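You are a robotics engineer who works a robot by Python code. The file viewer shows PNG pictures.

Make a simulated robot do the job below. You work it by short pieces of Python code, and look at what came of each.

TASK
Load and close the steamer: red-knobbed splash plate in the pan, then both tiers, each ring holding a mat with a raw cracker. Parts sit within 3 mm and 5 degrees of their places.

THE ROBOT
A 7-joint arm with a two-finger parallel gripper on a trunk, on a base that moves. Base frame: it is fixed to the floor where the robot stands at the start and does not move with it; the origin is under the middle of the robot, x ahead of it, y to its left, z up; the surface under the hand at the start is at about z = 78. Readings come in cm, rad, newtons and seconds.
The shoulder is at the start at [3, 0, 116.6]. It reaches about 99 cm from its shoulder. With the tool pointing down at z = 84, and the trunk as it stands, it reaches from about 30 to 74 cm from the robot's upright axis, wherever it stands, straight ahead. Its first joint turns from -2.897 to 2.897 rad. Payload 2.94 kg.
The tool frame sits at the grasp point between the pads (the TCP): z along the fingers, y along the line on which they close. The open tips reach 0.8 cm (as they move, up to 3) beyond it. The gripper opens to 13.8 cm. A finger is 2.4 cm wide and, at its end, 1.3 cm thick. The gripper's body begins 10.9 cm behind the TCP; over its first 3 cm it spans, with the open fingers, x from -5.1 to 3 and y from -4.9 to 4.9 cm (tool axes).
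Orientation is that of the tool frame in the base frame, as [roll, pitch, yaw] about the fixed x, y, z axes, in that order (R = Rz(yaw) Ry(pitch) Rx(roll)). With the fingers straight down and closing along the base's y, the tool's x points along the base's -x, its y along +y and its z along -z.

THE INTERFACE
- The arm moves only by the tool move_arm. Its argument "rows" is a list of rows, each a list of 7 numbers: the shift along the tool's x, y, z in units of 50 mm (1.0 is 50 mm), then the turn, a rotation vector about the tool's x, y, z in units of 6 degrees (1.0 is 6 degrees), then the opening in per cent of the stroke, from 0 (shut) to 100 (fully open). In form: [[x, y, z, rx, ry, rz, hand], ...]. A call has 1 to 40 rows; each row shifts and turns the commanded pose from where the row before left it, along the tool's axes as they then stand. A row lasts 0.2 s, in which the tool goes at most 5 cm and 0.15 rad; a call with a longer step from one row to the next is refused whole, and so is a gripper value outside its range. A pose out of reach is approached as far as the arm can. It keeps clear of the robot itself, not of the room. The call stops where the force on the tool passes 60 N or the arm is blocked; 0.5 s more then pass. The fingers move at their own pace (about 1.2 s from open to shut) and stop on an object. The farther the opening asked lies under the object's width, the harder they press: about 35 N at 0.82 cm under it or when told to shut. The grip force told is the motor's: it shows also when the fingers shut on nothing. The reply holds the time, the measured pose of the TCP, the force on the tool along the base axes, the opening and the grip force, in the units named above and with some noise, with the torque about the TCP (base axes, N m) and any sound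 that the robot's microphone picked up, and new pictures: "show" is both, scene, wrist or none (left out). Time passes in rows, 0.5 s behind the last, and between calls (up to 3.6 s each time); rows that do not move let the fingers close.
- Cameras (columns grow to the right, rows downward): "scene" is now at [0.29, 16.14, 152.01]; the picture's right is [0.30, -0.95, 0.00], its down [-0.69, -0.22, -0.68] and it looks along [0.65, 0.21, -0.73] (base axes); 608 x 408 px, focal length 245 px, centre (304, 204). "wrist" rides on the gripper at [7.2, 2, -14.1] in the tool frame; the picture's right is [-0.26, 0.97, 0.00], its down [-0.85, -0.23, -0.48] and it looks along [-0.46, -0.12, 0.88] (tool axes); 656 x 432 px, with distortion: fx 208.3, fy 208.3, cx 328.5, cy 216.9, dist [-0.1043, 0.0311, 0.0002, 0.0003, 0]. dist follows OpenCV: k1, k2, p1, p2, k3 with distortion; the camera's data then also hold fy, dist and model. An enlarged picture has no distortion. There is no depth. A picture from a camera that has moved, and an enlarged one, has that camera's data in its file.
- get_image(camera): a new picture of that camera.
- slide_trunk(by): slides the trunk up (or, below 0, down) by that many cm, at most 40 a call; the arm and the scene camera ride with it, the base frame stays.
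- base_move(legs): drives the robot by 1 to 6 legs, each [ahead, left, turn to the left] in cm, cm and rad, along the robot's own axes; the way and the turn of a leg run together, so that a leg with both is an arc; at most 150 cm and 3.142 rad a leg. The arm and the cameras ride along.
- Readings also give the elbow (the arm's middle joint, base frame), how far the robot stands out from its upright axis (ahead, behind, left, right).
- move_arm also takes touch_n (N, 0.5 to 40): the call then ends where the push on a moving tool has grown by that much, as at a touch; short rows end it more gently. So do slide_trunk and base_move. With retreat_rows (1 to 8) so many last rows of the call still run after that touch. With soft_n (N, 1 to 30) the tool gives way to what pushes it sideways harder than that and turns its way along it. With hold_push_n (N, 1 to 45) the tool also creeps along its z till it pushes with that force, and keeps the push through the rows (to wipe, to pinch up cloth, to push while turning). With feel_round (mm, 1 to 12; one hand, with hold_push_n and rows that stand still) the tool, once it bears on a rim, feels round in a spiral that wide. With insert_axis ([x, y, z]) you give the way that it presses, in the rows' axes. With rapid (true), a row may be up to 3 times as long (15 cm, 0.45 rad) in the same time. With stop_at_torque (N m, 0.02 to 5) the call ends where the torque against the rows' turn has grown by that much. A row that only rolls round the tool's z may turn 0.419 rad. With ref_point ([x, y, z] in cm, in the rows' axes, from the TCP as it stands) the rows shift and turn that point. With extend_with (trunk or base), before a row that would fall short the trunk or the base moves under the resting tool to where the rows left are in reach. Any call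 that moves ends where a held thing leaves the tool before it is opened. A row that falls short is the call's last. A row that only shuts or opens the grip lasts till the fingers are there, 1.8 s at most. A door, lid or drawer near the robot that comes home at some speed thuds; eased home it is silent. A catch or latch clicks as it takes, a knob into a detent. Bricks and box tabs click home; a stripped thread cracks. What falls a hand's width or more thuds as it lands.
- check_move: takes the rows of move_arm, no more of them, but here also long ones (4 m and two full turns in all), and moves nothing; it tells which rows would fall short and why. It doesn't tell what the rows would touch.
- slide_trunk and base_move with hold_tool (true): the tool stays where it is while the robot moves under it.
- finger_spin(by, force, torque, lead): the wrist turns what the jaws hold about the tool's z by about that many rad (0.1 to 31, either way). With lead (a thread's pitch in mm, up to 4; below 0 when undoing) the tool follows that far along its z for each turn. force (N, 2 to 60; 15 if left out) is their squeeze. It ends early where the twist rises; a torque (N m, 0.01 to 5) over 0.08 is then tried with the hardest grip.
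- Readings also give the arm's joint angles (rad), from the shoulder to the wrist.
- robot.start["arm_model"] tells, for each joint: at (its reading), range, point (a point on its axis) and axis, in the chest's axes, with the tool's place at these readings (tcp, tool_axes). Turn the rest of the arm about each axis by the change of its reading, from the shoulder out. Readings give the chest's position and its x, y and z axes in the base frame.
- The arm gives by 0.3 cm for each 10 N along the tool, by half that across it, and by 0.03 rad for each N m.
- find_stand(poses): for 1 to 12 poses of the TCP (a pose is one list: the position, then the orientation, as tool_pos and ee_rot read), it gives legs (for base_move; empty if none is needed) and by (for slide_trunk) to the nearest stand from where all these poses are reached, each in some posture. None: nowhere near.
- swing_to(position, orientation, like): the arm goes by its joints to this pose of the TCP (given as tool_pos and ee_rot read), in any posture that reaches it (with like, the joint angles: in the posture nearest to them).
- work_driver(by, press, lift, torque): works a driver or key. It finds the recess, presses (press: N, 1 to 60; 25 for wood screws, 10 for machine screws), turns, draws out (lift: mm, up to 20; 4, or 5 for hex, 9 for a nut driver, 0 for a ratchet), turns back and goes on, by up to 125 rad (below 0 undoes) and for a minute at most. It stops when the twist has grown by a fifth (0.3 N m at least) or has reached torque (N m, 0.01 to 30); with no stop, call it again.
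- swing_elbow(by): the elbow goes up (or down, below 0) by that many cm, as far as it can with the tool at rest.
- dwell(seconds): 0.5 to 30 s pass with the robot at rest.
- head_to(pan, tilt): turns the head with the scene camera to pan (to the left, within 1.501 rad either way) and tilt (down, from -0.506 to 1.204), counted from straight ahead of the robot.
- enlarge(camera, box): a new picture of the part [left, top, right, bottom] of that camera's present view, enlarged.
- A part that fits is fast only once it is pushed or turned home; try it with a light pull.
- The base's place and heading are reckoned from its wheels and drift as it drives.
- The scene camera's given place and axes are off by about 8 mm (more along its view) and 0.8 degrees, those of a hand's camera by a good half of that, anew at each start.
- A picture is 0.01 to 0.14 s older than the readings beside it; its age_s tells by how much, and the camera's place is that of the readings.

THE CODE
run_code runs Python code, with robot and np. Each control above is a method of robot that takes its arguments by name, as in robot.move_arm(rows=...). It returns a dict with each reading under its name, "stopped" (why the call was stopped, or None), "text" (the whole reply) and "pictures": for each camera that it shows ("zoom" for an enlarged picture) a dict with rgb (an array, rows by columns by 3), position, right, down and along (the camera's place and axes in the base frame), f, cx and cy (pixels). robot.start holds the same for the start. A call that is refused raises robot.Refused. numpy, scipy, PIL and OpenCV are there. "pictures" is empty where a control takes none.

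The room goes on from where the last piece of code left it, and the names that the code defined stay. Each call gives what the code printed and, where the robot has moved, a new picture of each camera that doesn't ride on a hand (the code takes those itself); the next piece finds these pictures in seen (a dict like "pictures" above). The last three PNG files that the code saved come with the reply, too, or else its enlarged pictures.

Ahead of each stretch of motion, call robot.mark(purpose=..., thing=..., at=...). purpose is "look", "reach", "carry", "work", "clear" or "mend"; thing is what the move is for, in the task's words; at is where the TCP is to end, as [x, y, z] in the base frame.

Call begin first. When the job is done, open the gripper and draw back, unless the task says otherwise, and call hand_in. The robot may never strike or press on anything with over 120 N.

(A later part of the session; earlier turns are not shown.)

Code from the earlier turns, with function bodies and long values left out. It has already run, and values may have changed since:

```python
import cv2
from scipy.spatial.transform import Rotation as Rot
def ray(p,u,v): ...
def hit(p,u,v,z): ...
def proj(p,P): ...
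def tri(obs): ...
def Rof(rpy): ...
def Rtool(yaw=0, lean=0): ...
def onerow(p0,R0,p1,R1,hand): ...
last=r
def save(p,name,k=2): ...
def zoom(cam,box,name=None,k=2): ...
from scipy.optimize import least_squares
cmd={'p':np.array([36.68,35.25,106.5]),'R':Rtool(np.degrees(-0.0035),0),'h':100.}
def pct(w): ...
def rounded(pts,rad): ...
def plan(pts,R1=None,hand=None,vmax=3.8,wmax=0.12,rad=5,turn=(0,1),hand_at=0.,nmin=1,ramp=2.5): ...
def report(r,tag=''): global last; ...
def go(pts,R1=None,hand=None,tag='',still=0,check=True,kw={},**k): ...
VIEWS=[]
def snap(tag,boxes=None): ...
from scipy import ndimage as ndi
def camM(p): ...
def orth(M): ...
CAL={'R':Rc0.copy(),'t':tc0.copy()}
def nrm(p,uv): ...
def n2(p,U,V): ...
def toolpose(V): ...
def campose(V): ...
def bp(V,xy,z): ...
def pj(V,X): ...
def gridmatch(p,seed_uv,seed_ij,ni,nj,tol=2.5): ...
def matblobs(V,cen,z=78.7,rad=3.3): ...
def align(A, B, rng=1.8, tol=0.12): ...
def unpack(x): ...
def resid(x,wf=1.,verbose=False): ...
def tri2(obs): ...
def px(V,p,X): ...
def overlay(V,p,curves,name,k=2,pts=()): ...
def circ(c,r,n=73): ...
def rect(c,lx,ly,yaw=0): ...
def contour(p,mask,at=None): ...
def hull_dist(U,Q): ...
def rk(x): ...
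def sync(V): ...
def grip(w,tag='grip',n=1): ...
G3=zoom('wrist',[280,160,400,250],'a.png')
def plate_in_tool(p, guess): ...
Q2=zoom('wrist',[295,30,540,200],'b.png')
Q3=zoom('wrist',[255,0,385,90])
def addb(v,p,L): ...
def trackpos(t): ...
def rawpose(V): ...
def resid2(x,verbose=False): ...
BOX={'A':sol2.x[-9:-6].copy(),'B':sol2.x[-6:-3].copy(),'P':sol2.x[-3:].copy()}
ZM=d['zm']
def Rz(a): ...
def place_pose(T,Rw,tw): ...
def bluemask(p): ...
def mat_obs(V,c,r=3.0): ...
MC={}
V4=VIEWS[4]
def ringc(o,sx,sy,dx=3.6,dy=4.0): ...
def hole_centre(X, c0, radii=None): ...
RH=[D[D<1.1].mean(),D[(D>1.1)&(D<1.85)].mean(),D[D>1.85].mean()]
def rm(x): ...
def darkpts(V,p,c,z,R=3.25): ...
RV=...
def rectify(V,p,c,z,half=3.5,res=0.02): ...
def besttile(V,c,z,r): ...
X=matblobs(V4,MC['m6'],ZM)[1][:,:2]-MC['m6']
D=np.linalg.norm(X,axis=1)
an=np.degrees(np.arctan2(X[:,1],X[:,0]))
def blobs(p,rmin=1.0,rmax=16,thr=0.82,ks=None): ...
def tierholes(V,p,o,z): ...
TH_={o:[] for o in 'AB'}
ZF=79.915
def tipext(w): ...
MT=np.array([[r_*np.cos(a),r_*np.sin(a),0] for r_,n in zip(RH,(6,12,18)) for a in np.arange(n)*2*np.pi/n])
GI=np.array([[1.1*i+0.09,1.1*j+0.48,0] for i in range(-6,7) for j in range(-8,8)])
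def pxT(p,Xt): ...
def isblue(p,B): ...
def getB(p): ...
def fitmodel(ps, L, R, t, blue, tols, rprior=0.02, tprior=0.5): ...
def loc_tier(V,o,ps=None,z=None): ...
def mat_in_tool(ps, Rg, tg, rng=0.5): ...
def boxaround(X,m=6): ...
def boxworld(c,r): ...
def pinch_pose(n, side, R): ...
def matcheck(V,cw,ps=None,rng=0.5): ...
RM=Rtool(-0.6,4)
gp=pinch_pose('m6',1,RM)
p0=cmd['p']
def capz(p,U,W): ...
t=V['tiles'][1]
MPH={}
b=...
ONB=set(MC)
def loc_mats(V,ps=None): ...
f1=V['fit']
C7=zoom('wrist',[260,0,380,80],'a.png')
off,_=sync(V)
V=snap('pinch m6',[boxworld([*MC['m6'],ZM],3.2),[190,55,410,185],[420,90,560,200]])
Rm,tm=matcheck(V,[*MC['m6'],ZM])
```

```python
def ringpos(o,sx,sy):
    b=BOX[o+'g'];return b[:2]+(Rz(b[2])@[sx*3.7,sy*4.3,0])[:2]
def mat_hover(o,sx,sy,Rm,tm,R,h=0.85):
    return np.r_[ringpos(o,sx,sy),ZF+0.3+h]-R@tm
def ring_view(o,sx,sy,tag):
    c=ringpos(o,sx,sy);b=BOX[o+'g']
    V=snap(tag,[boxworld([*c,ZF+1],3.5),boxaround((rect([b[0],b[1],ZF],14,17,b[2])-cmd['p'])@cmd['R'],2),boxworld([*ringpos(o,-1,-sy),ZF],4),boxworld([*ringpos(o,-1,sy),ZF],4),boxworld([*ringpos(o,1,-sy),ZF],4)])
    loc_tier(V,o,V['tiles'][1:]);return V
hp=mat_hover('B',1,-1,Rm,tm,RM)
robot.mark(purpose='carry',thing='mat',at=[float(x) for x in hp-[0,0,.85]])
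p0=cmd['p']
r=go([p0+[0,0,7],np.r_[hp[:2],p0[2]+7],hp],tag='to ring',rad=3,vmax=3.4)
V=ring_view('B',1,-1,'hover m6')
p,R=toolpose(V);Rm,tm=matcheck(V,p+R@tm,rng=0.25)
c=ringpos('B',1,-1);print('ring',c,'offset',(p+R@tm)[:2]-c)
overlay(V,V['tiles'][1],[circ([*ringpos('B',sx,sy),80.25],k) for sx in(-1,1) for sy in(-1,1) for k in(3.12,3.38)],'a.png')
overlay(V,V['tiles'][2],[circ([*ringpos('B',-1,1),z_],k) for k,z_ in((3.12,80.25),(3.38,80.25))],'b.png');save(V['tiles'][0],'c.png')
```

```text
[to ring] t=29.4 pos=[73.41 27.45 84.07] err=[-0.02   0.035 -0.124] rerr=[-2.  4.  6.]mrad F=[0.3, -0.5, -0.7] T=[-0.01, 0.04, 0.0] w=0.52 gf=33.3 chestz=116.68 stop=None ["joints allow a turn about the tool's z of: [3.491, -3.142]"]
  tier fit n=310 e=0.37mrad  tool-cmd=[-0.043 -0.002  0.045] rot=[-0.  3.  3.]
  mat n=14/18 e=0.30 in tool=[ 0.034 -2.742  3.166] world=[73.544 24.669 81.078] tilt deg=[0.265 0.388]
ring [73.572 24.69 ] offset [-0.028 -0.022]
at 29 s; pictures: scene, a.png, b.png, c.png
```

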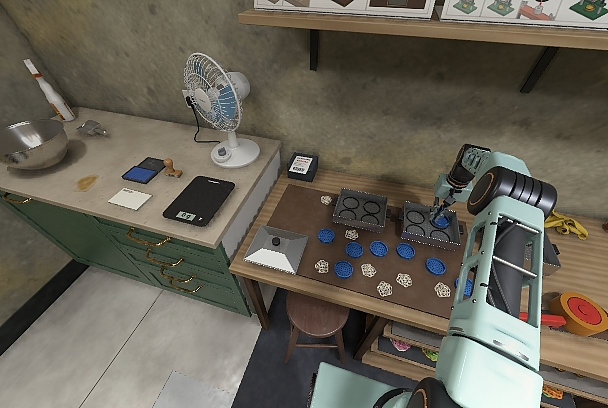

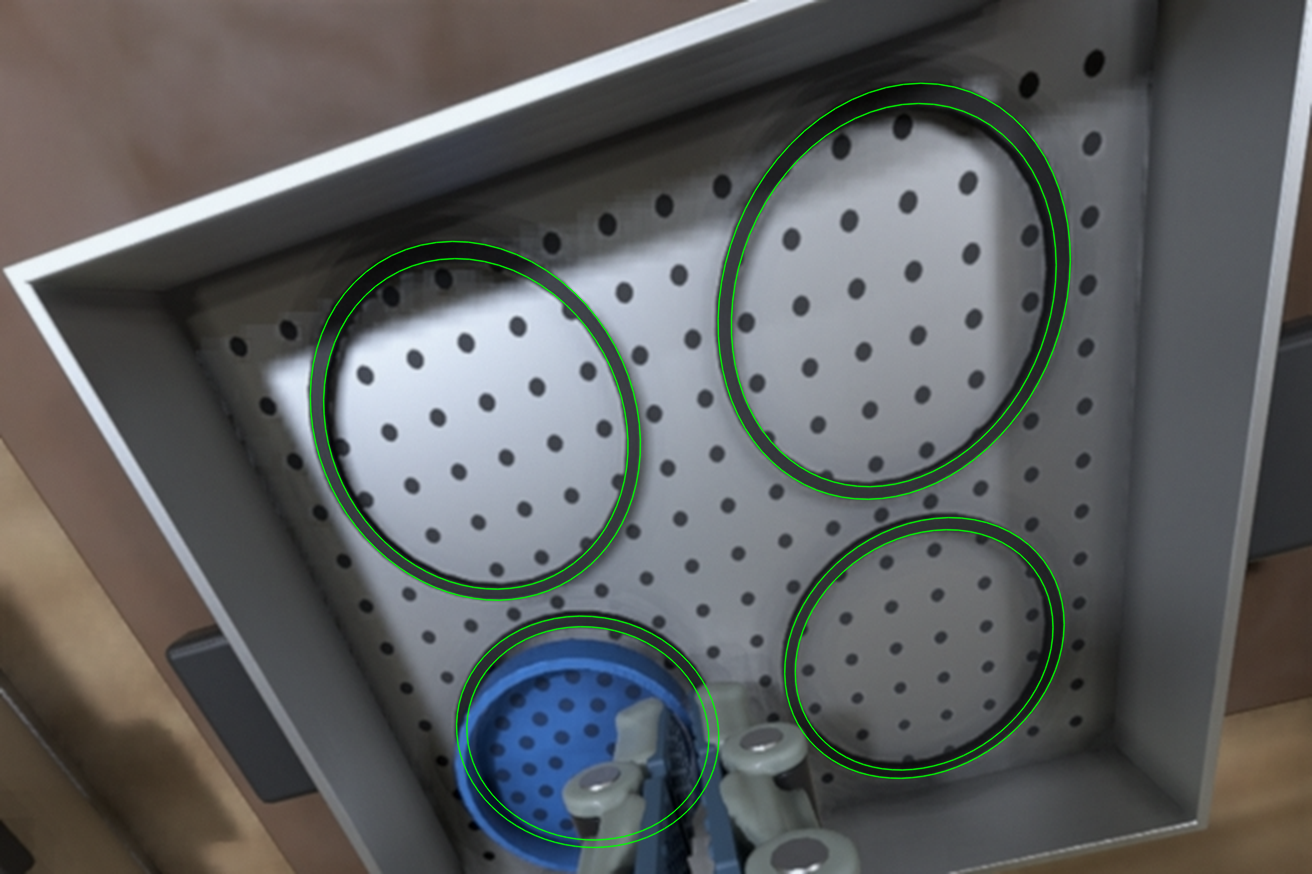

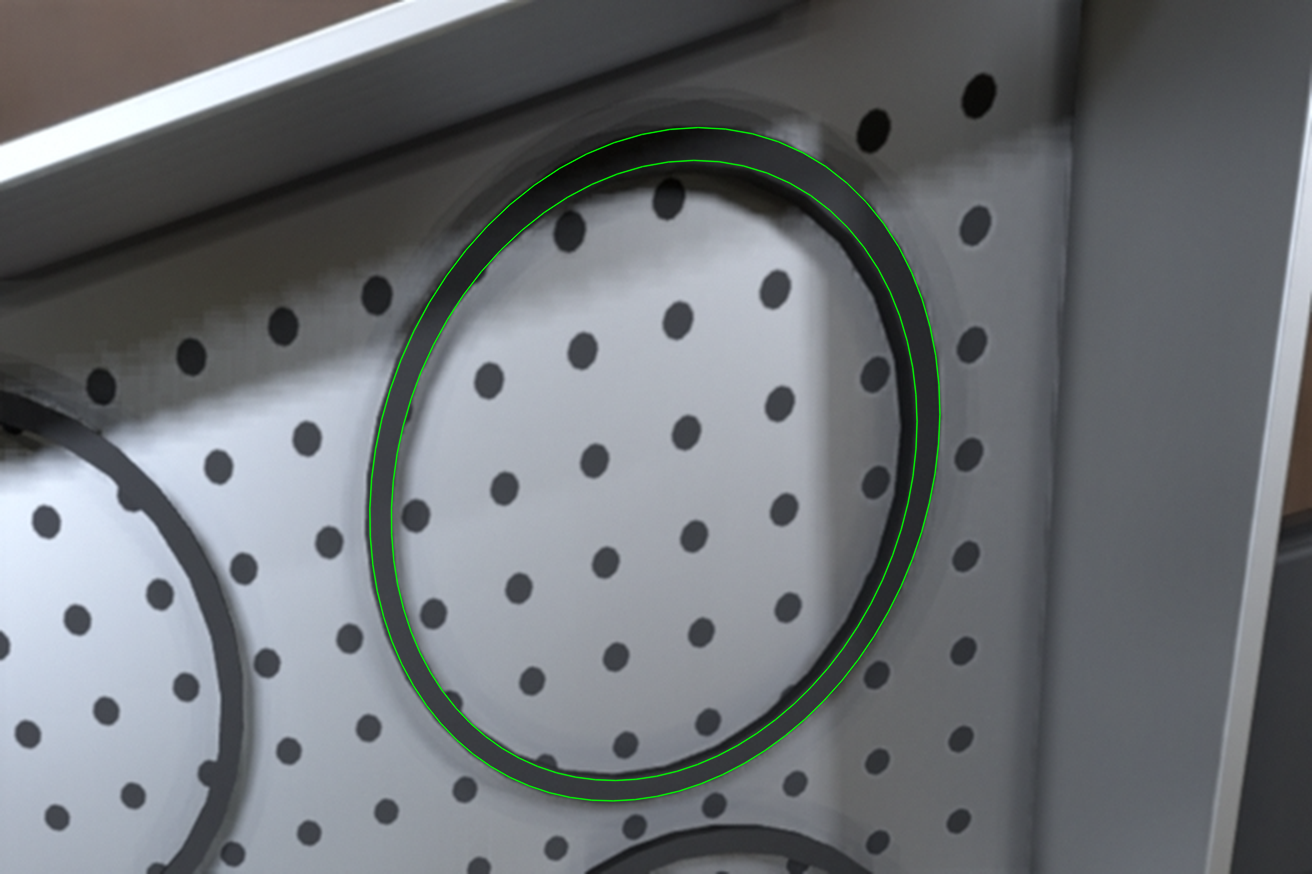

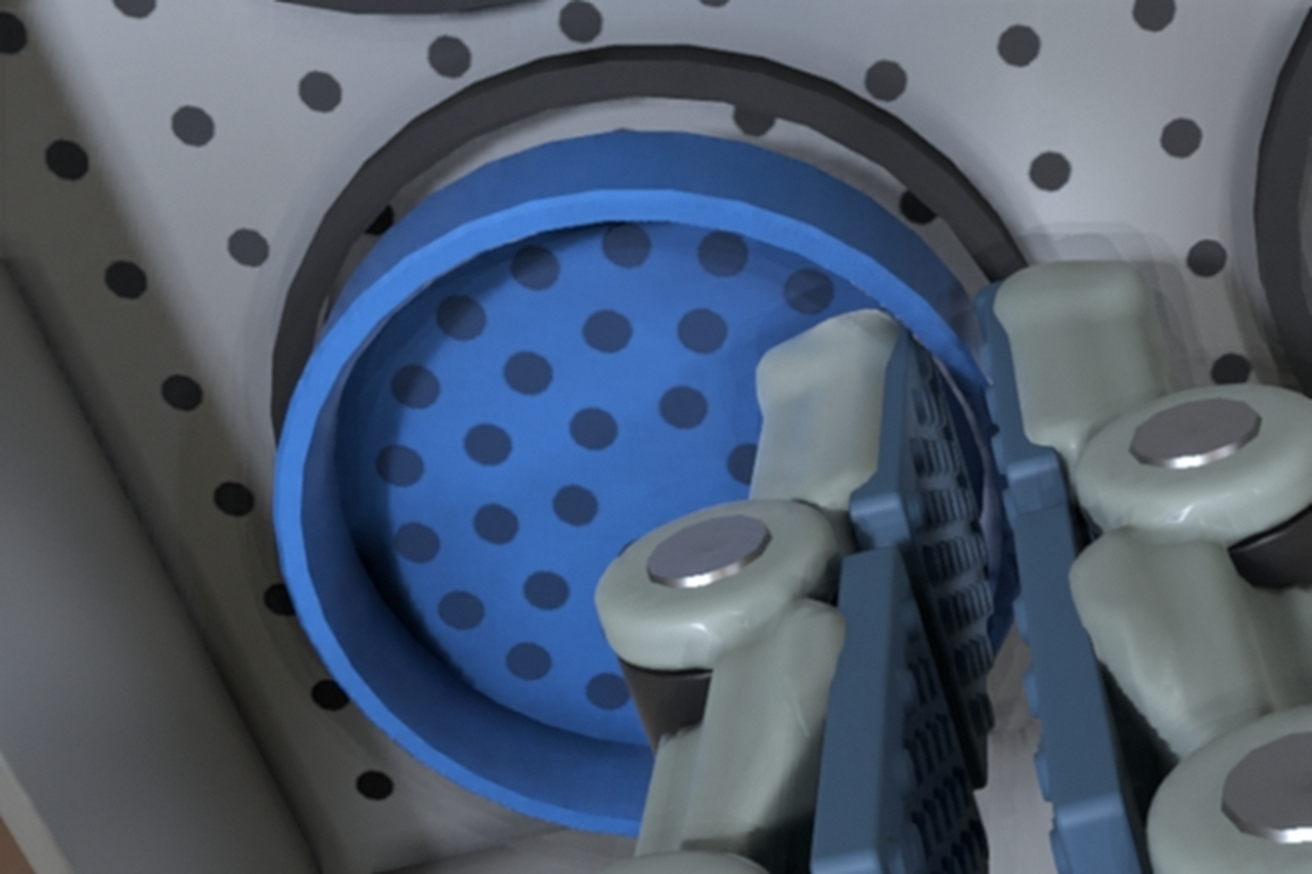

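```python
def lower(dxy,dz,tag,touch=3,v=0.4):
    p0=cmd['p'].copy();a=p0+[dxy[0],dxy[1],-min(0.25,dz/3)];b=p0+[dxy[0],dxy[1],-dz]
    r=go([a,b],tag=tag,vmax=v,rad=0.1,ramp=1,kw=dict(touch_n=touch))
    if r['stopped']: cmd['p']=np.array([b[0],b[1],r['tool_pos'][2]])
    return r
mw=p+R@tm
r=lower(c-mw[:2],mw[2]-(ZF+0.3+0.04),'set m6')
V=ring_view('B',1,-1,'set m6')
p,R=toolpose(V);Rm,tm=matcheck(V,p+R@tm,rng=0.25);print('offset',(p+R@tm)[:2]-c);save(V['tiles'][0],'c.png')
```

```text
[set m6] t=30.9 pos=[73.35 27.5  83.65] err=[-0.108  0.063  0.28 ] rerr=[1. 4. 6.]mrad F=[0.1, -0.4, 0.1] T=[-0.01, -0.02, 0.0] w=0.52 gf=33.9 chestz=116.68 stop=stopped in row 4: the force on the tool changed by as much as was asked; the commanded pose now lies on the row's line, as far along as the tool got ["joints allow a turn about the tool's z of: [3.491, -3.142]", "stopped in row 4: the force on the tool changed by as much as was asked; the commanded pose now lies on the row's line, as far along as the tool got"]
  tier fit n=312 e=0.40mrad  tool-cmd=[-0.007  0.068 -0.089] rot=[-0.  3.  3.]
  mat n=14/18 e=0.27 in tool=[ 0.036 -2.738  3.17 ] world=[73.606 24.765 80.396] tilt deg=[0.486 0.471]
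offset [0.034 0.075]
at 31 s; pictures: scene, c.png
```

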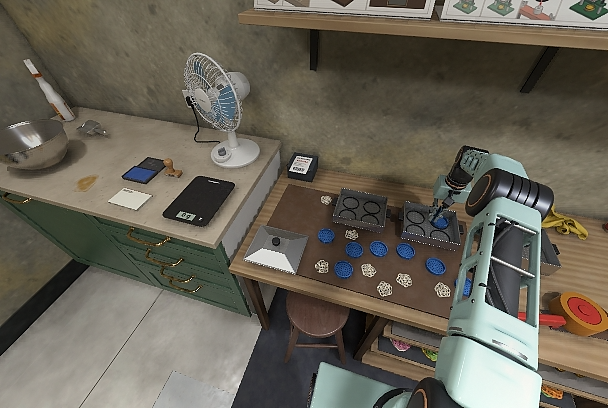

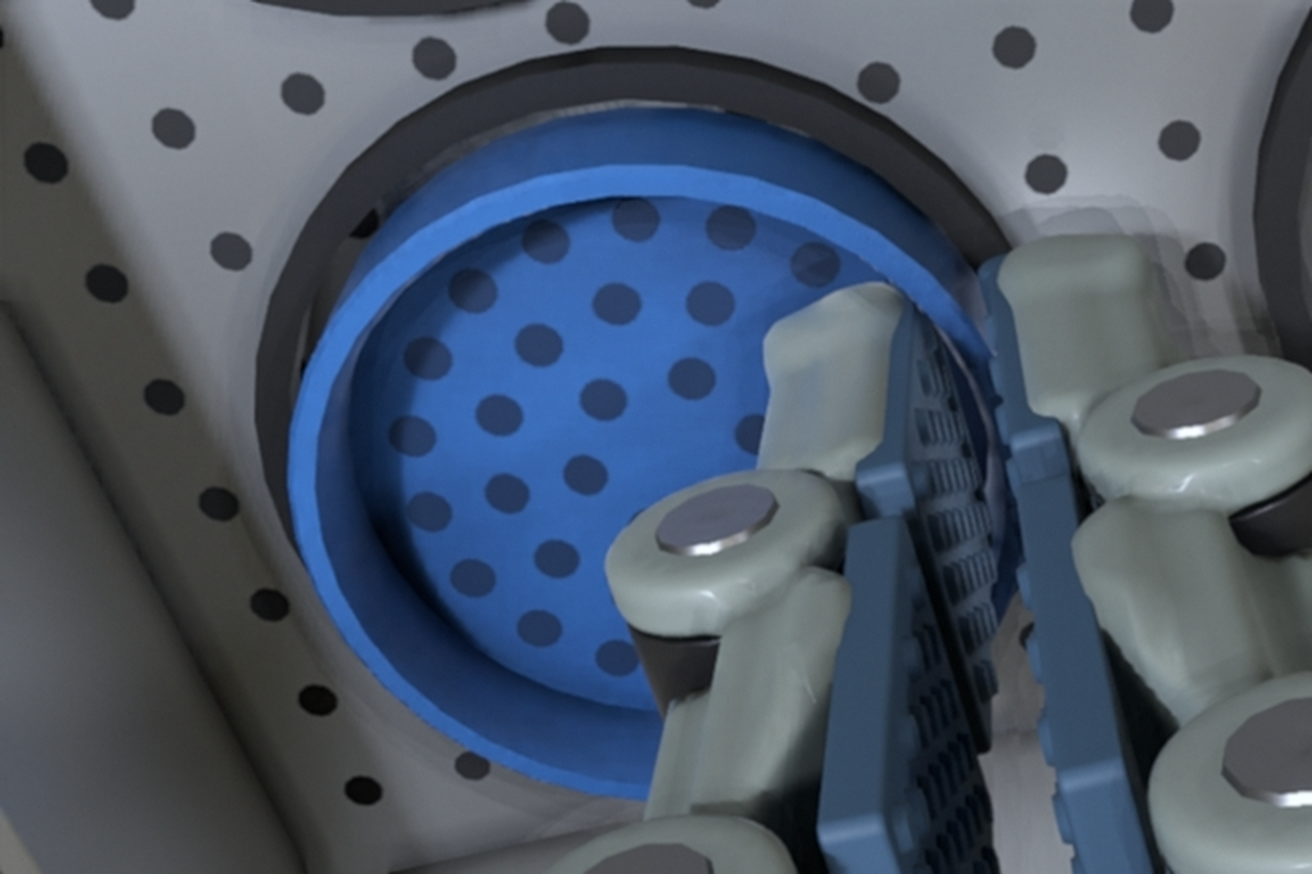

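```python
robot.mark(purpose='clear',thing='mat',at=[float(cmd['p'][0]),float(cmd['p'][1]),89.0])
grip(1.4,'open')
V=ring_view('B',1,-1,'open m6')
p,R=toolpose(V);Rm,tm=matcheck(V,np.r_[c,80.25],rng=0.25);print('offset',(p+R@tm)[:2]-c);save(V['tiles'][0],'c.png')
```

```text
[open] t=31.4 pos=[73.34 27.5  83.65] err=[-0.118  0.063  0.   ] rerr=[1. 4. 6.]mrad F=[-0.7, -0.1, 0.0] T=[0.02, -0.01, -0.01] w=1.43 gf=0.0 chestz=116.68 stop=None ['mean force: [0.42, -0.04, 0.45]', "joints allow a turn about the tool's z of: [3.491, -3.142]"]
  tier fit n=307 e=0.38mrad  tool-cmd=[-0.01   0.07  -0.095] rot=[-0.  3.  3.]
  mat n=12/14 e=0.37 in tool=[ 0.013 -2.747  3.238] world=[73.63  24.758 80.325] tilt deg=[ 0.201 -0.099]
offset [0.058 0.067]
at 31 s; pictures: scene, c.png
```

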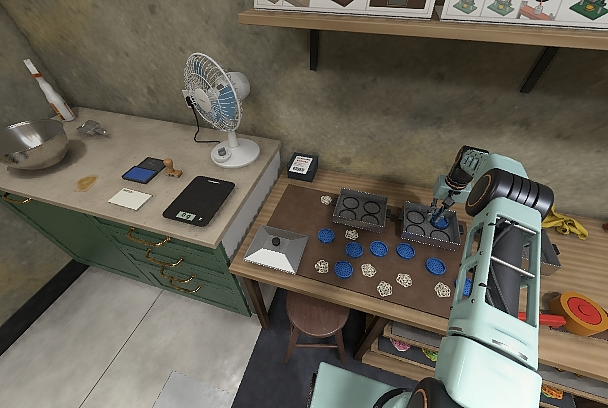

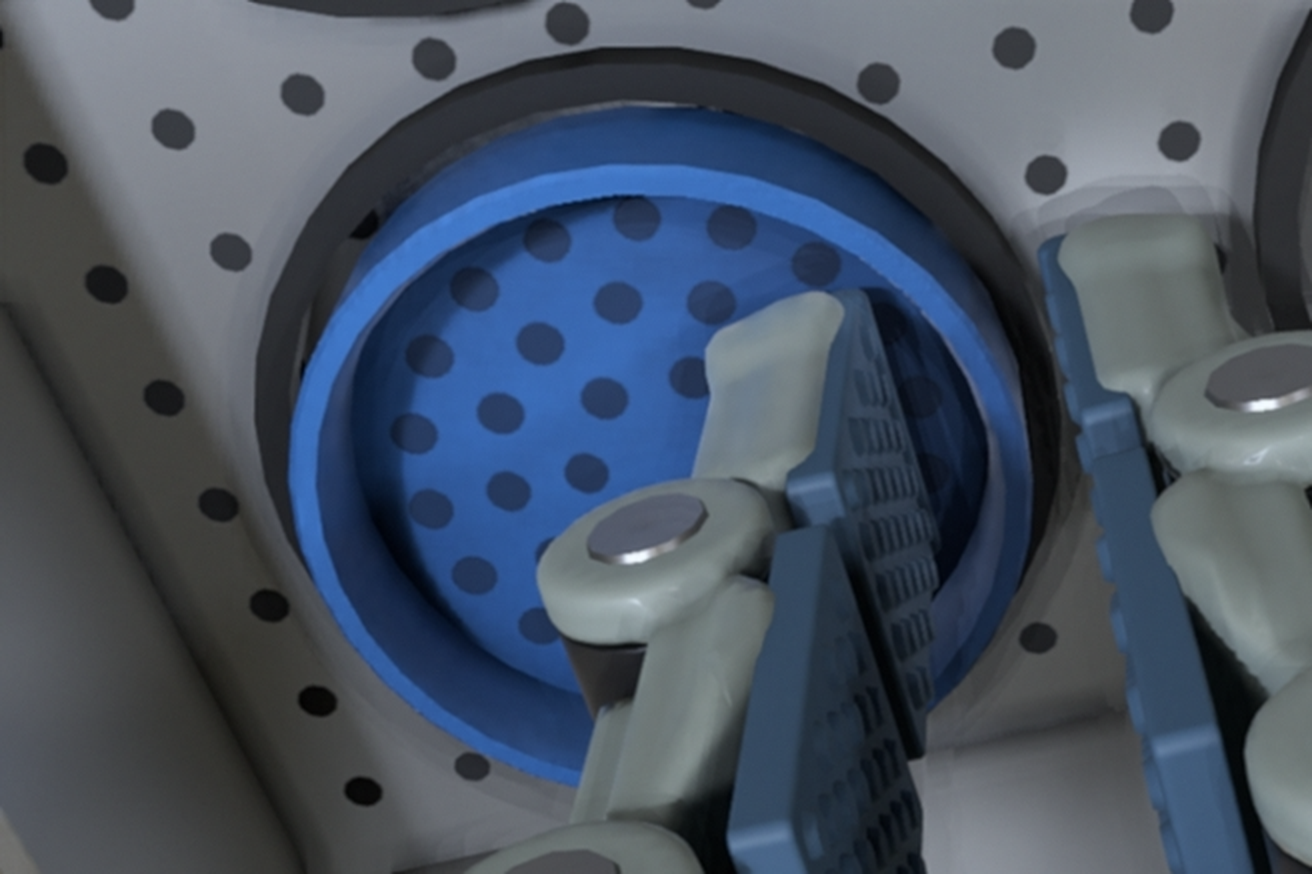

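```python
Vp=[v for v in VIEWS if v['tag']=='pre m6'][0]
for n,t in(('m6',0),('m5',3),('m7',3),('m4',4)): print(n,MC[n]);matcheck(Vp,[*MC[n],ZM],[Vp['tiles'][t]],0.2)
Vq=[v for v in VIEWS if v['tag']=='pinch m6'][0]
for n,t in(('m5',1),('m7',1),('m4',2)): matcheck(Vq,[*MC[n],ZM],[Vq['tiles'][t]],0.2)
matcheck(V4,[*MC['m6'],ZM],[Q3],0.2)
c_=(p+R@tm)
overlay(V,V['tiles'][0],[circ([*c_[:2],c_[2]+0.93],3.0),circ([*c_[:2],c_[2]-0.3],3.0)[20:55],circ([*c,80.28],3.12)[15:60],circ([*c,ZF],3.40)[15:60]],'a.png')
pp_,RR_=toolpose(Vp);c_=np.r_[MC['m6'],ZM]
overlay(Vp,Vp['tiles'][0],[circ([*c_[:2],c_[2]+0.93],3.0),circ([*c_[:2],c_[2]-0.3],3.0)[20:55]],'b.png',pts=list(MT@Rz(MPH['m6']).T+c_))
```

```text
m6 [57.806 20.539]
  mat n=19/21 e=0.20 in tool=[ 0.103 -2.744  4.818] world=[57.799 20.554 79.227] tilt deg=[0.519 0.138]
m5 [53.515 26.986]
  mat n=31/32 e=0.22 in tool=[4.419 3.646 4.523] world=[53.516 26.973 79.224] tilt deg=[ 0.588 -0.411]
m7 [48.771 18.35 ]
  mat n=33/34 e=0.27 in tool=[ 9.098 -5.001  4.164] world=[48.765 18.358 79.221] tilt deg=[-0.056 -0.12 ]
m4 [56.796 36.665]
  mat n=32/34 e=0.30 in tool=[ 1.214 13.361  4.806] world=[56.798 36.666 79.201] tilt deg=[ 0.239 -0.258]
  mat n=32/34 e=0.23 in tool=[4.355 3.78  2.954] world=[53.52  26.98  79.222] tilt deg=[ 0.587 -0.32 ]
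  mat n=33/34 e=0.28 in tool=[ 9.041 -4.867  2.652] world=[48.769 18.362 79.229] tilt deg=[-0.006 -0.04 ]
  mat n=32/33 e=0.32 in tool=[ 1.14  13.499  3.192] world=[56.804 36.678 79.185] tilt deg=[ 0.236 -0.171]
  mat n=32/32 e=0.22 in tool=[13.375  0.637  9.77 ] world=[57.801 20.541 79.247] tilt deg=[0.983 0.152]
at 31 s; pictures: a.png, b.png
```

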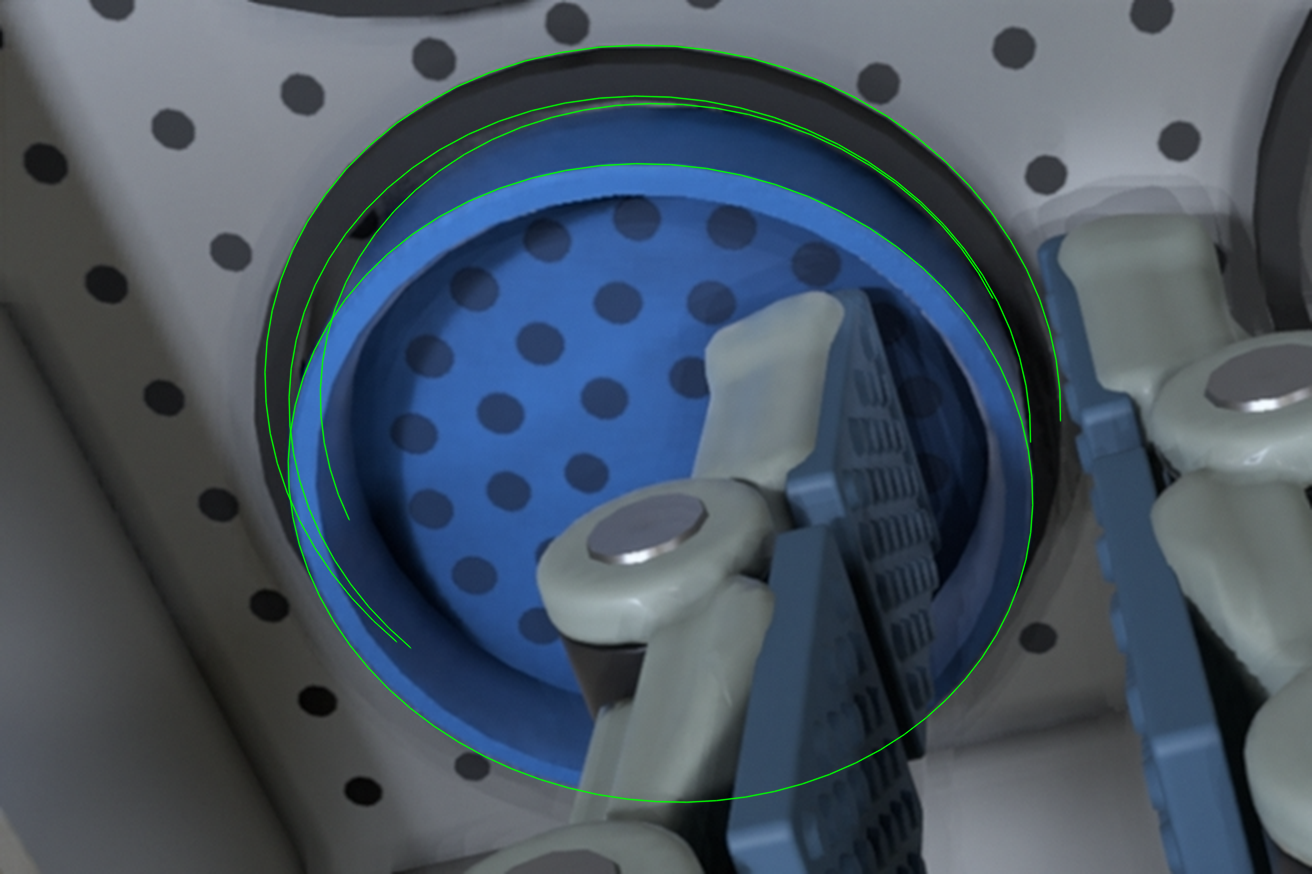

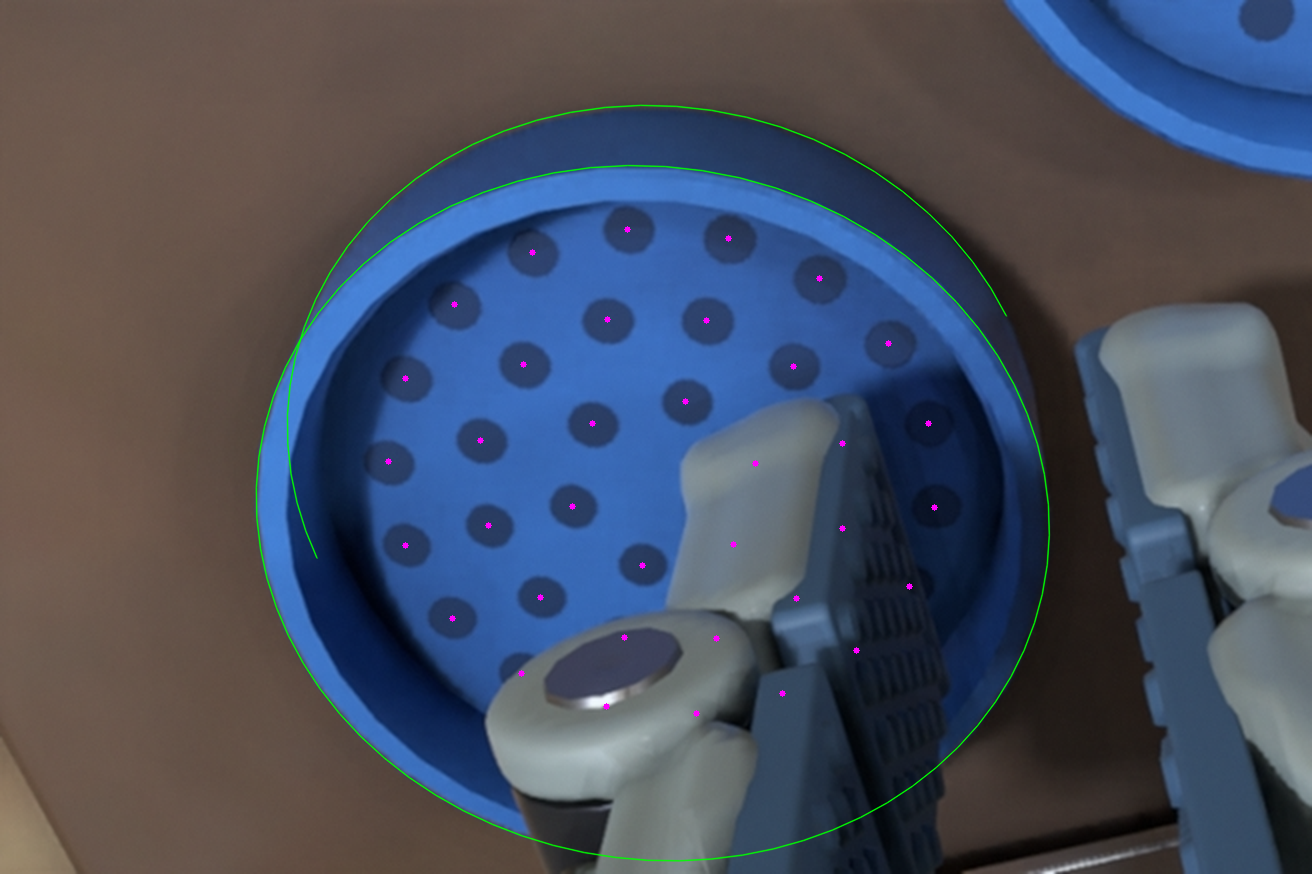

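```python
ZS=80.325
def tipext(w): return 2.95-7+np.sqrt(49-(w/2-1.9)**2)
SEATED={('B',1,-1):(p+R@tm)[:2]}
SAFE=88.2
def travel_to(gp,R,hand,tag,hand_at=0.2,lift=SAFE,vmax=3.6):
    p0=cmd['p'];z=max(lift,p0[2]+1)
    return go([np.r_[p0[:2],z+1],np.r_[gp[:2],z+1],gp],R,hand,tag=tag,turn=(0.15,0.85),hand_at=hand_at,rad=3,vmax=vmax)
def pick_mat(n,side,R=None):
    R=RM if R is None else R
    gp=pinch_pose(n,side,R)+[0,0,0.03]
    robot.mark(purpose='reach',thing='mat',at=[float(x) for x in gp])
    r=travel_to(gp,R,pct(1.5),'to '+n)
    assert not r['stopped']
    V=snap('at '+n,[boxworld([*MC[n],ZM],3.2)])
    p,Rt=toolpose(V);Rm,tm=matcheck(V,[*MC[n],ZM],rng=0.4)
    want=R.T@(np.r_[MC[n],ZM+0.02]-gp);err=R@(tm-want);print('  pinch error',err)
    if abs(err[2])>0.2 or np.abs(err[:2]).max()>0.35: save(V['tiles'][0],'c.png');raise RuntimeError('off')
    r=grip(0,'pinch');ONB.discard(n)
    V=snap('pinch '+n,[boxworld([*MC[n],ZM],3.2)])
    Rm,tm=matcheck(V,[*MC[n],ZM],rng=0.4);save(V['tiles'][0],'a.png')
    assert 0.35<r['width']<0.75
    return Rm,tm
def put_mat(o,sx,sy,Rm,tm,R=None):
    R=RM if R is None else R
    c=ringpos(o,sx,sy);hp=np.r_[c,ZS+0.75]-R@tm
    robot.mark(purpose='carry',thing='mat',at=[float(x) for x in hp-[0,0,.75]])
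    p0=cmd['p'];r=go([p0+[0,0,7],np.r_[hp[:2],p0[2]+7],hp],R,tag='to ring',rad=3,vmax=3.4,turn=(0.15,0.85))
    assert not r['stopped']
    V=ring_view(o,sx,sy,'hover');p,Rt=toolpose(V);Rm,tm=matcheck(V,p+Rt@tm,rng=0.25);mw=p+Rt@tm;print('  offset',mw[:2]-c)
    save(V['tiles'][1],'b.png')
    if np.abs(mw[:2]-c).max()>0.35: raise RuntimeError('off')
    r=lower(c-mw[:2],mw[2]-(ZS+0.04),'set')
    V=ring_view(o,sx,sy,'set');p,Rt=toolpose(V);Rm,tm=matcheck(V,p+Rt@tm,rng=0.25);mw=p+Rt@tm;print('  offset',mw[:2]-c)
    if mw[2]>ZS+0.22: save(V['tiles'][0],'c.png');raise RuntimeError('high')
    robot.mark(purpose='clear',thing='mat',at=[float(cmd['p'][0]),float(cmd['p'][1]),89.0])
    grip(1.5,'open')
    V=ring_view(o,sx,sy,'open');p,Rt=toolpose(V);Rm,tm=matcheck(V,np.r_[c,ZS],rng=0.25);mw=p+Rt@tm;print('  final offset',mw[:2]-c,'z',mw[2])
    save(V['tiles'][0],'c.png');SEATED[(o,sx,sy)]=mw[:2]
    tilt=np.degrees(np.linalg.norm((Rt@Rm)[:2,2]))
    if mw[2]>ZS+0.1 or tilt>1.6: raise RuntimeError('not seated')
_rep=report
def report(r,tag=''):
    global last
    last=r;dp=np.array(r['tool_pos'])-cmd['p']
    extra=[l for l in r['text'].split('\n') if l.split(':')[0] not in('time','tool_pos','ee_rot','wrist_force','torque','width','grasp_force','joint angles','elbow','trunk travel left (down, up)','robot x, y, heading','stands out','chest position','chest axes','head pan, tilt',"joints allow a turn about the tool's z of") and not l.startswith('stopped in')]
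    print(f"[{tag}] t={r['time']} pos={np.array(r['tool_pos'])} err={np.round(dp,2)} F={r['wrist_force']} w={r['width']} gf={r['grasp_force']} j4={r['joint angles'][3]} stop={str(r['stopped'])[:60]} {extra}")
Rm,tm=pick_mat('m7',-1)
put_mat('B',1,1,Rm,tm)
```

```text
[to m7] t=34.5 pos=[48.49 15.61 82.2 ] err=[-0.06  0.01 -0.18] F=[0.0, -0.5, 0.5] w=1.49 gf=0.0 j4=1.803 stop=None []
  mat n=15/18 e=0.20 in tool=[0.064 2.725 3.003] world=[48.656 18.34  79.228] tilt deg=[-0.098  0.099]
  pinch error [-0.047 -0.024  0.153]
[pinch] t=35.2 pos=[48.49 15.61 82.19] err=[-0.06  0.01 -0.19] F=[-0.4, 0.1, 0.5] w=0.54 gf=33.9 j4=1.805 stop=None ['mean force: [0.21, -0.1, 0.14]']
  mat n=18/21 e=0.19 in tool=[0.098 2.719 2.974] world=[48.619 18.333 79.248] tilt deg=[ 0.022 -0.002]
[to ring] t=38.5 pos=[73.56 30.77 84.07] err=[0.03 0.2  0.02] F=[-0.9, -0.8, 0.2] w=0.54 gf=33.3 j4=0.815 stop=None []
  tier fit n=261 e=0.36mrad  tool-cmd=[0.019 0.11  0.005] rot=[ 3. -4.  2.]
  mat n=17/19 e=0.16 in tool=[0.1   2.718 2.967] world=[73.69  33.409 81.096] tilt deg=[0.061 0.087]
  offset [0.023 0.119]
[set] t=39.2 pos=[73.55 30.53 83.25] err=[ 0.04  0.08 -0.07] F=[-0.3, 0.4, 0.1] w=0.54 gf=34.0 j4=0.805 stop=None []
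  tier fit n=262 e=0.33mrad  tool-cmd=[0.058 0.088 0.027] rot=[ 4. -3.  2.]
  mat n=17/19 e=0.17 in tool=[0.097 2.72  2.976] world=[73.707 33.271 80.38 ] tilt deg=[ 0.095 -0.049]
  offset [ 0.04  -0.019]
[open] t=39.7 pos=[73.55 30.55 83.26] err=[ 0.04  0.1  -0.06] F=[-1.3, -1.4, 2.3] w=1.5 gf=0.0 j4=0.813 stop=None ['mean force: [-0.08, -0.34, 1.58]']
  tier fit n=262 e=0.34mrad  tool-cmd=[-0.025 -0.027  0.023] rot=[ 3. -4.  2.]
  mat n=17/17 e=0.21 in tool=[0.024 2.913 2.975] world=[73.703 33.347 80.383] tilt deg=[0.122 0.171]
  final offset [0.036 0.057] z 80.38273037321294
at 40 s; pictures: scene, a.png, b.png, c.png
```

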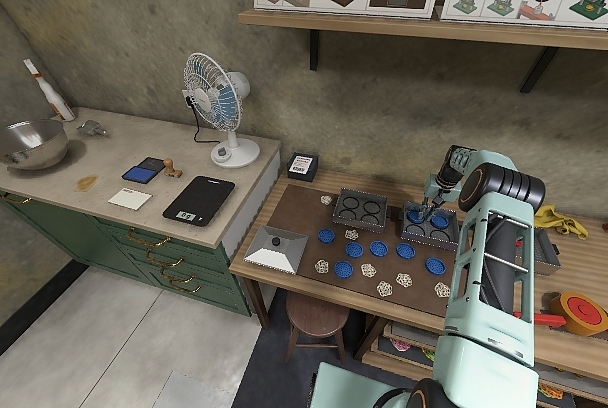

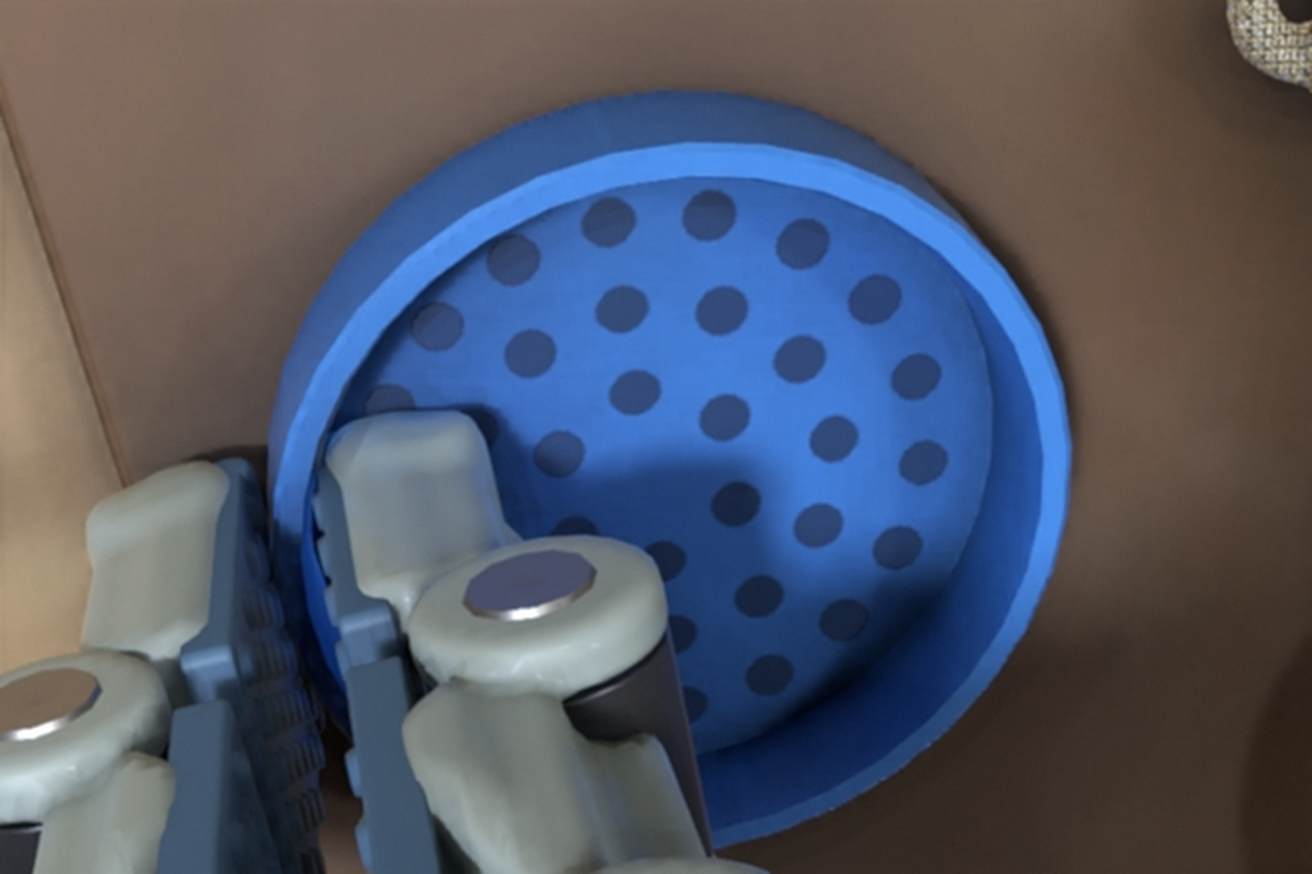

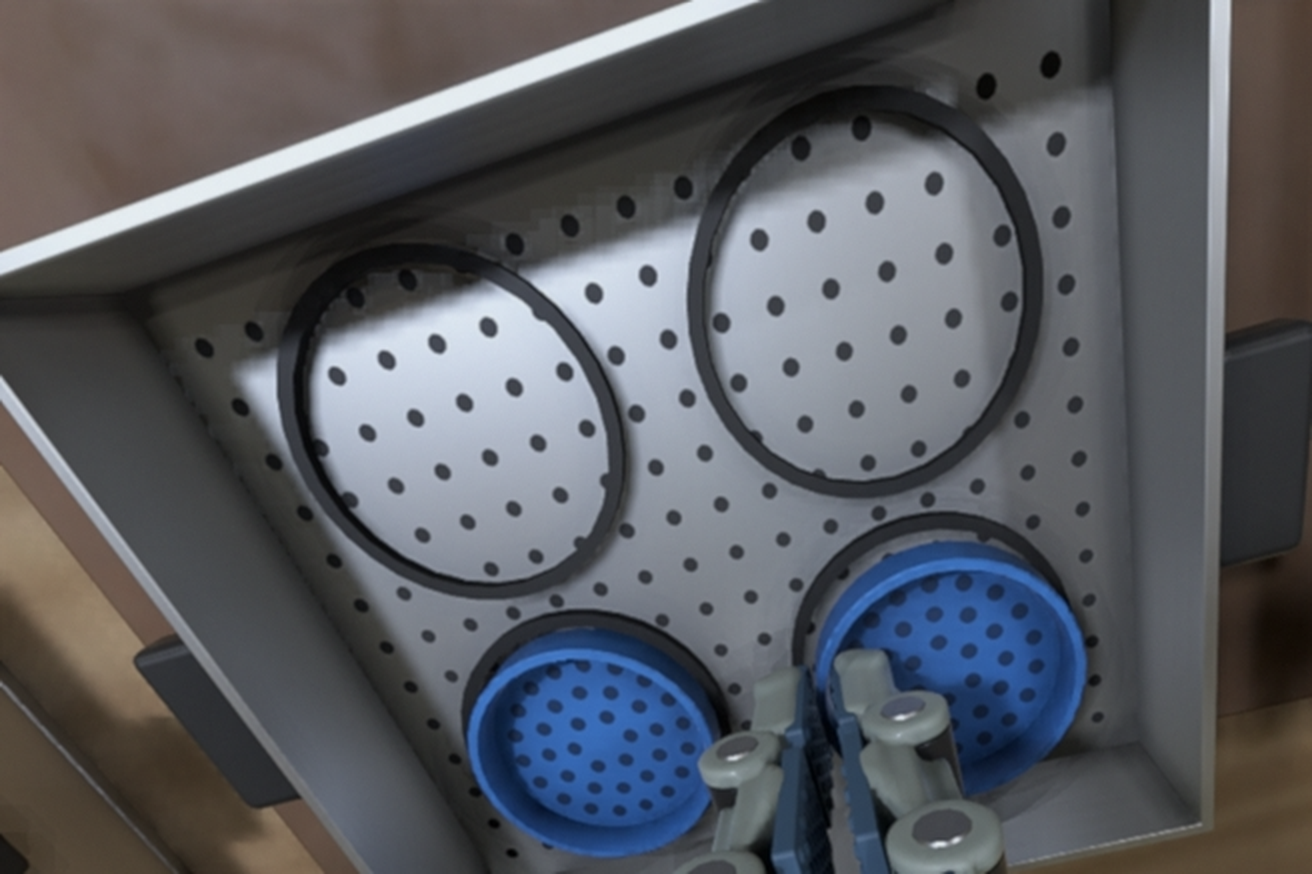

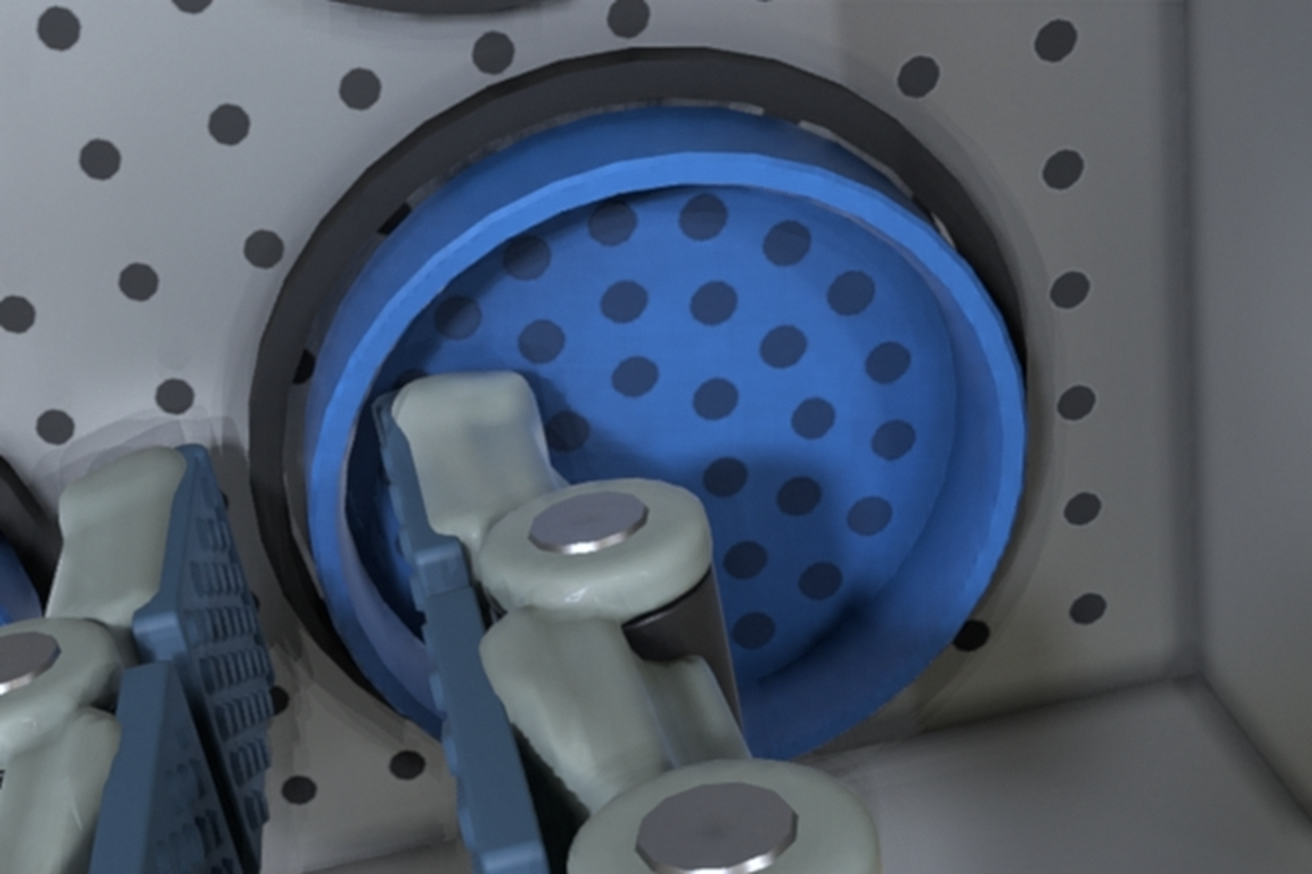

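```python
BOX['Bg'][:2]+=[0.06,0.08]
def pinch_pose(n,side,R):
    tip=np.r_[MC[n],ZM+0.53]+R[:,1]*side*2.73;return tip-R[:,2]*tipext(0.52)
def pick_mat(n,side,R=None):
    R=RM if R is None else R
    gp=pinch_pose(n,side,R)+[0,0,0.07]
    robot.mark(purpose='reach',thing='mat',at=[float(x) for x in gp])
    r=travel_to(gp,R,pct(1.5),'to '+n)
    assert not r['stopped']
    V=snap('at '+n,[boxworld([*MC[n],ZM],3.2)])
    p,Rt=toolpose(V);Rm,tm=matcheck(V,[*MC[n],ZM],rng=0.4)
    want=R.T@(np.r_[MC[n],ZM+0.02]-pinch_pose(n,side,R));err=R@(tm-want);print('  pinch error',err)
    if np.abs(err[:2]).max()>0.35 or abs(err[2])>0.4: save(V['tiles'][0],'c.png');raise RuntimeError('off')
    if not -0.2<err[2]<0.17: go([cmd['p']+err],tag='adjust')
    r=grip(0,'pinch');ONB.discard(n)
    V=snap('pinch '+n,[boxworld([*MC[n],ZM],3.2)])
    Rm,tm=matcheck(V,[*MC[n],ZM],rng=0.4);save(V['tiles'][0],'a.png')
    assert 0.35<r['width']<0.75
    return Rm,tm
Rm,tm=pick_mat('m5',1)
put_mat('B',-1,-1,Rm,tm)
```

```text
[to m5] t=42.4 pos=[53.24 29.7  82.4 ] err=[-0.11 -0.02 -0.15] F=[-0.6, 0.8, 0.0] w=1.5 gf=0.0 j4=1.841 stop=None []
  mat n=12/17 e=0.23 in tool=[-0.072 -2.82   3.21 ] world=[53.567 26.946 79.224] tilt deg=[-0.124 -0.208]
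  pinch error [ 0.102 -0.091  0.062]
[pinch] t=43.1 pos=[53.19 29.68 82.49] err=[-0.16 -0.04 -0.06] F=[0.3, 0.7, 0.4] w=0.5 gf=33.6 j4=1.841 stop=None ['mean force: [0.22, 0.02, 0.07]']
  mat n=16/20 e=0.37 in tool=[ 0.059 -2.72   3.046] world=[53.421 27.01  79.386] tilt deg=[ 0.506 -0.067]
[to ring] t=45.6 pos=[66.17 27.46 84.03] err=[ 0.06 -0.11 -0.09] F=[0.3, 0.8, -0.3] w=0.5 gf=32.9 j4=1.271 stop=None []
  tier fit n=124 e=0.26mrad  tool-cmd=[ 0.064 -0.007 -0.164] rot=[-1. -2.  2.]
  mat n=14/17 e=0.22 in tool=[ 0.025 -2.745  3.127] world=[66.347 24.818 80.835] tilt deg=[0.412 0.499]
  offset [ 0.115 -0.034]
[set] t=46.4 pos=[66.   27.57 83.66] err=[ 0.01 -0.04  0.01] F=[-0.2, 0.3, -0.5] w=0.5 gf=34.0 j4=1.276 stop=None []
  tier fit n=121 e=0.27mrad  tool-cmd=[ 0.063  0.028 -0.081] rot=[-1. -2.  2.]
  mat n=14/18 e=0.24 in tool=[ 0.019 -2.75   3.148] world=[66.239 24.882 80.428] tilt deg=[0.329 0.477]
  offset [0.006 0.03 ]
[open] t=47.0 pos=[66.   27.57 83.66] err=[ 0.01 -0.04  0.01] F=[-1.0, 0.3, -0.3] w=1.48 gf=0.1 j4=1.276 stop=None ['mean force: [-0.38, -0.14, 0.22]']
  tier fit n=115 e=0.24mrad  tool-cmd=[ 0.067  0.028 -0.081] rot=[-1. -2.  2.]
  mat n=11/15 e=0.29 in tool=[ 0.057 -2.707  3.14 ] world=[66.205 24.925 80.432] tilt deg=[ 0.537 -0.627]
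  final offset [-0.028  0.073] z 80.4321145131859
Traceback (most recent call last):
  File "code40", line 22, in <module>
    put_mat('B',-1,-1,Rm,tm)
    ~~~~~~~^^^^^^^^^^^^^^^^^
  File "code39", line 41, in put_mat
    if mw[2]>ZS+0.1 or tilt>1.6: raise RuntimeError('not seated')
                                 ^^^^^^^^^^^^^^^^^^^^^^^^^^^^^^^^
RuntimeError: not seated
at 47 s; pictures: scene, a.png, b.png, c.png
```

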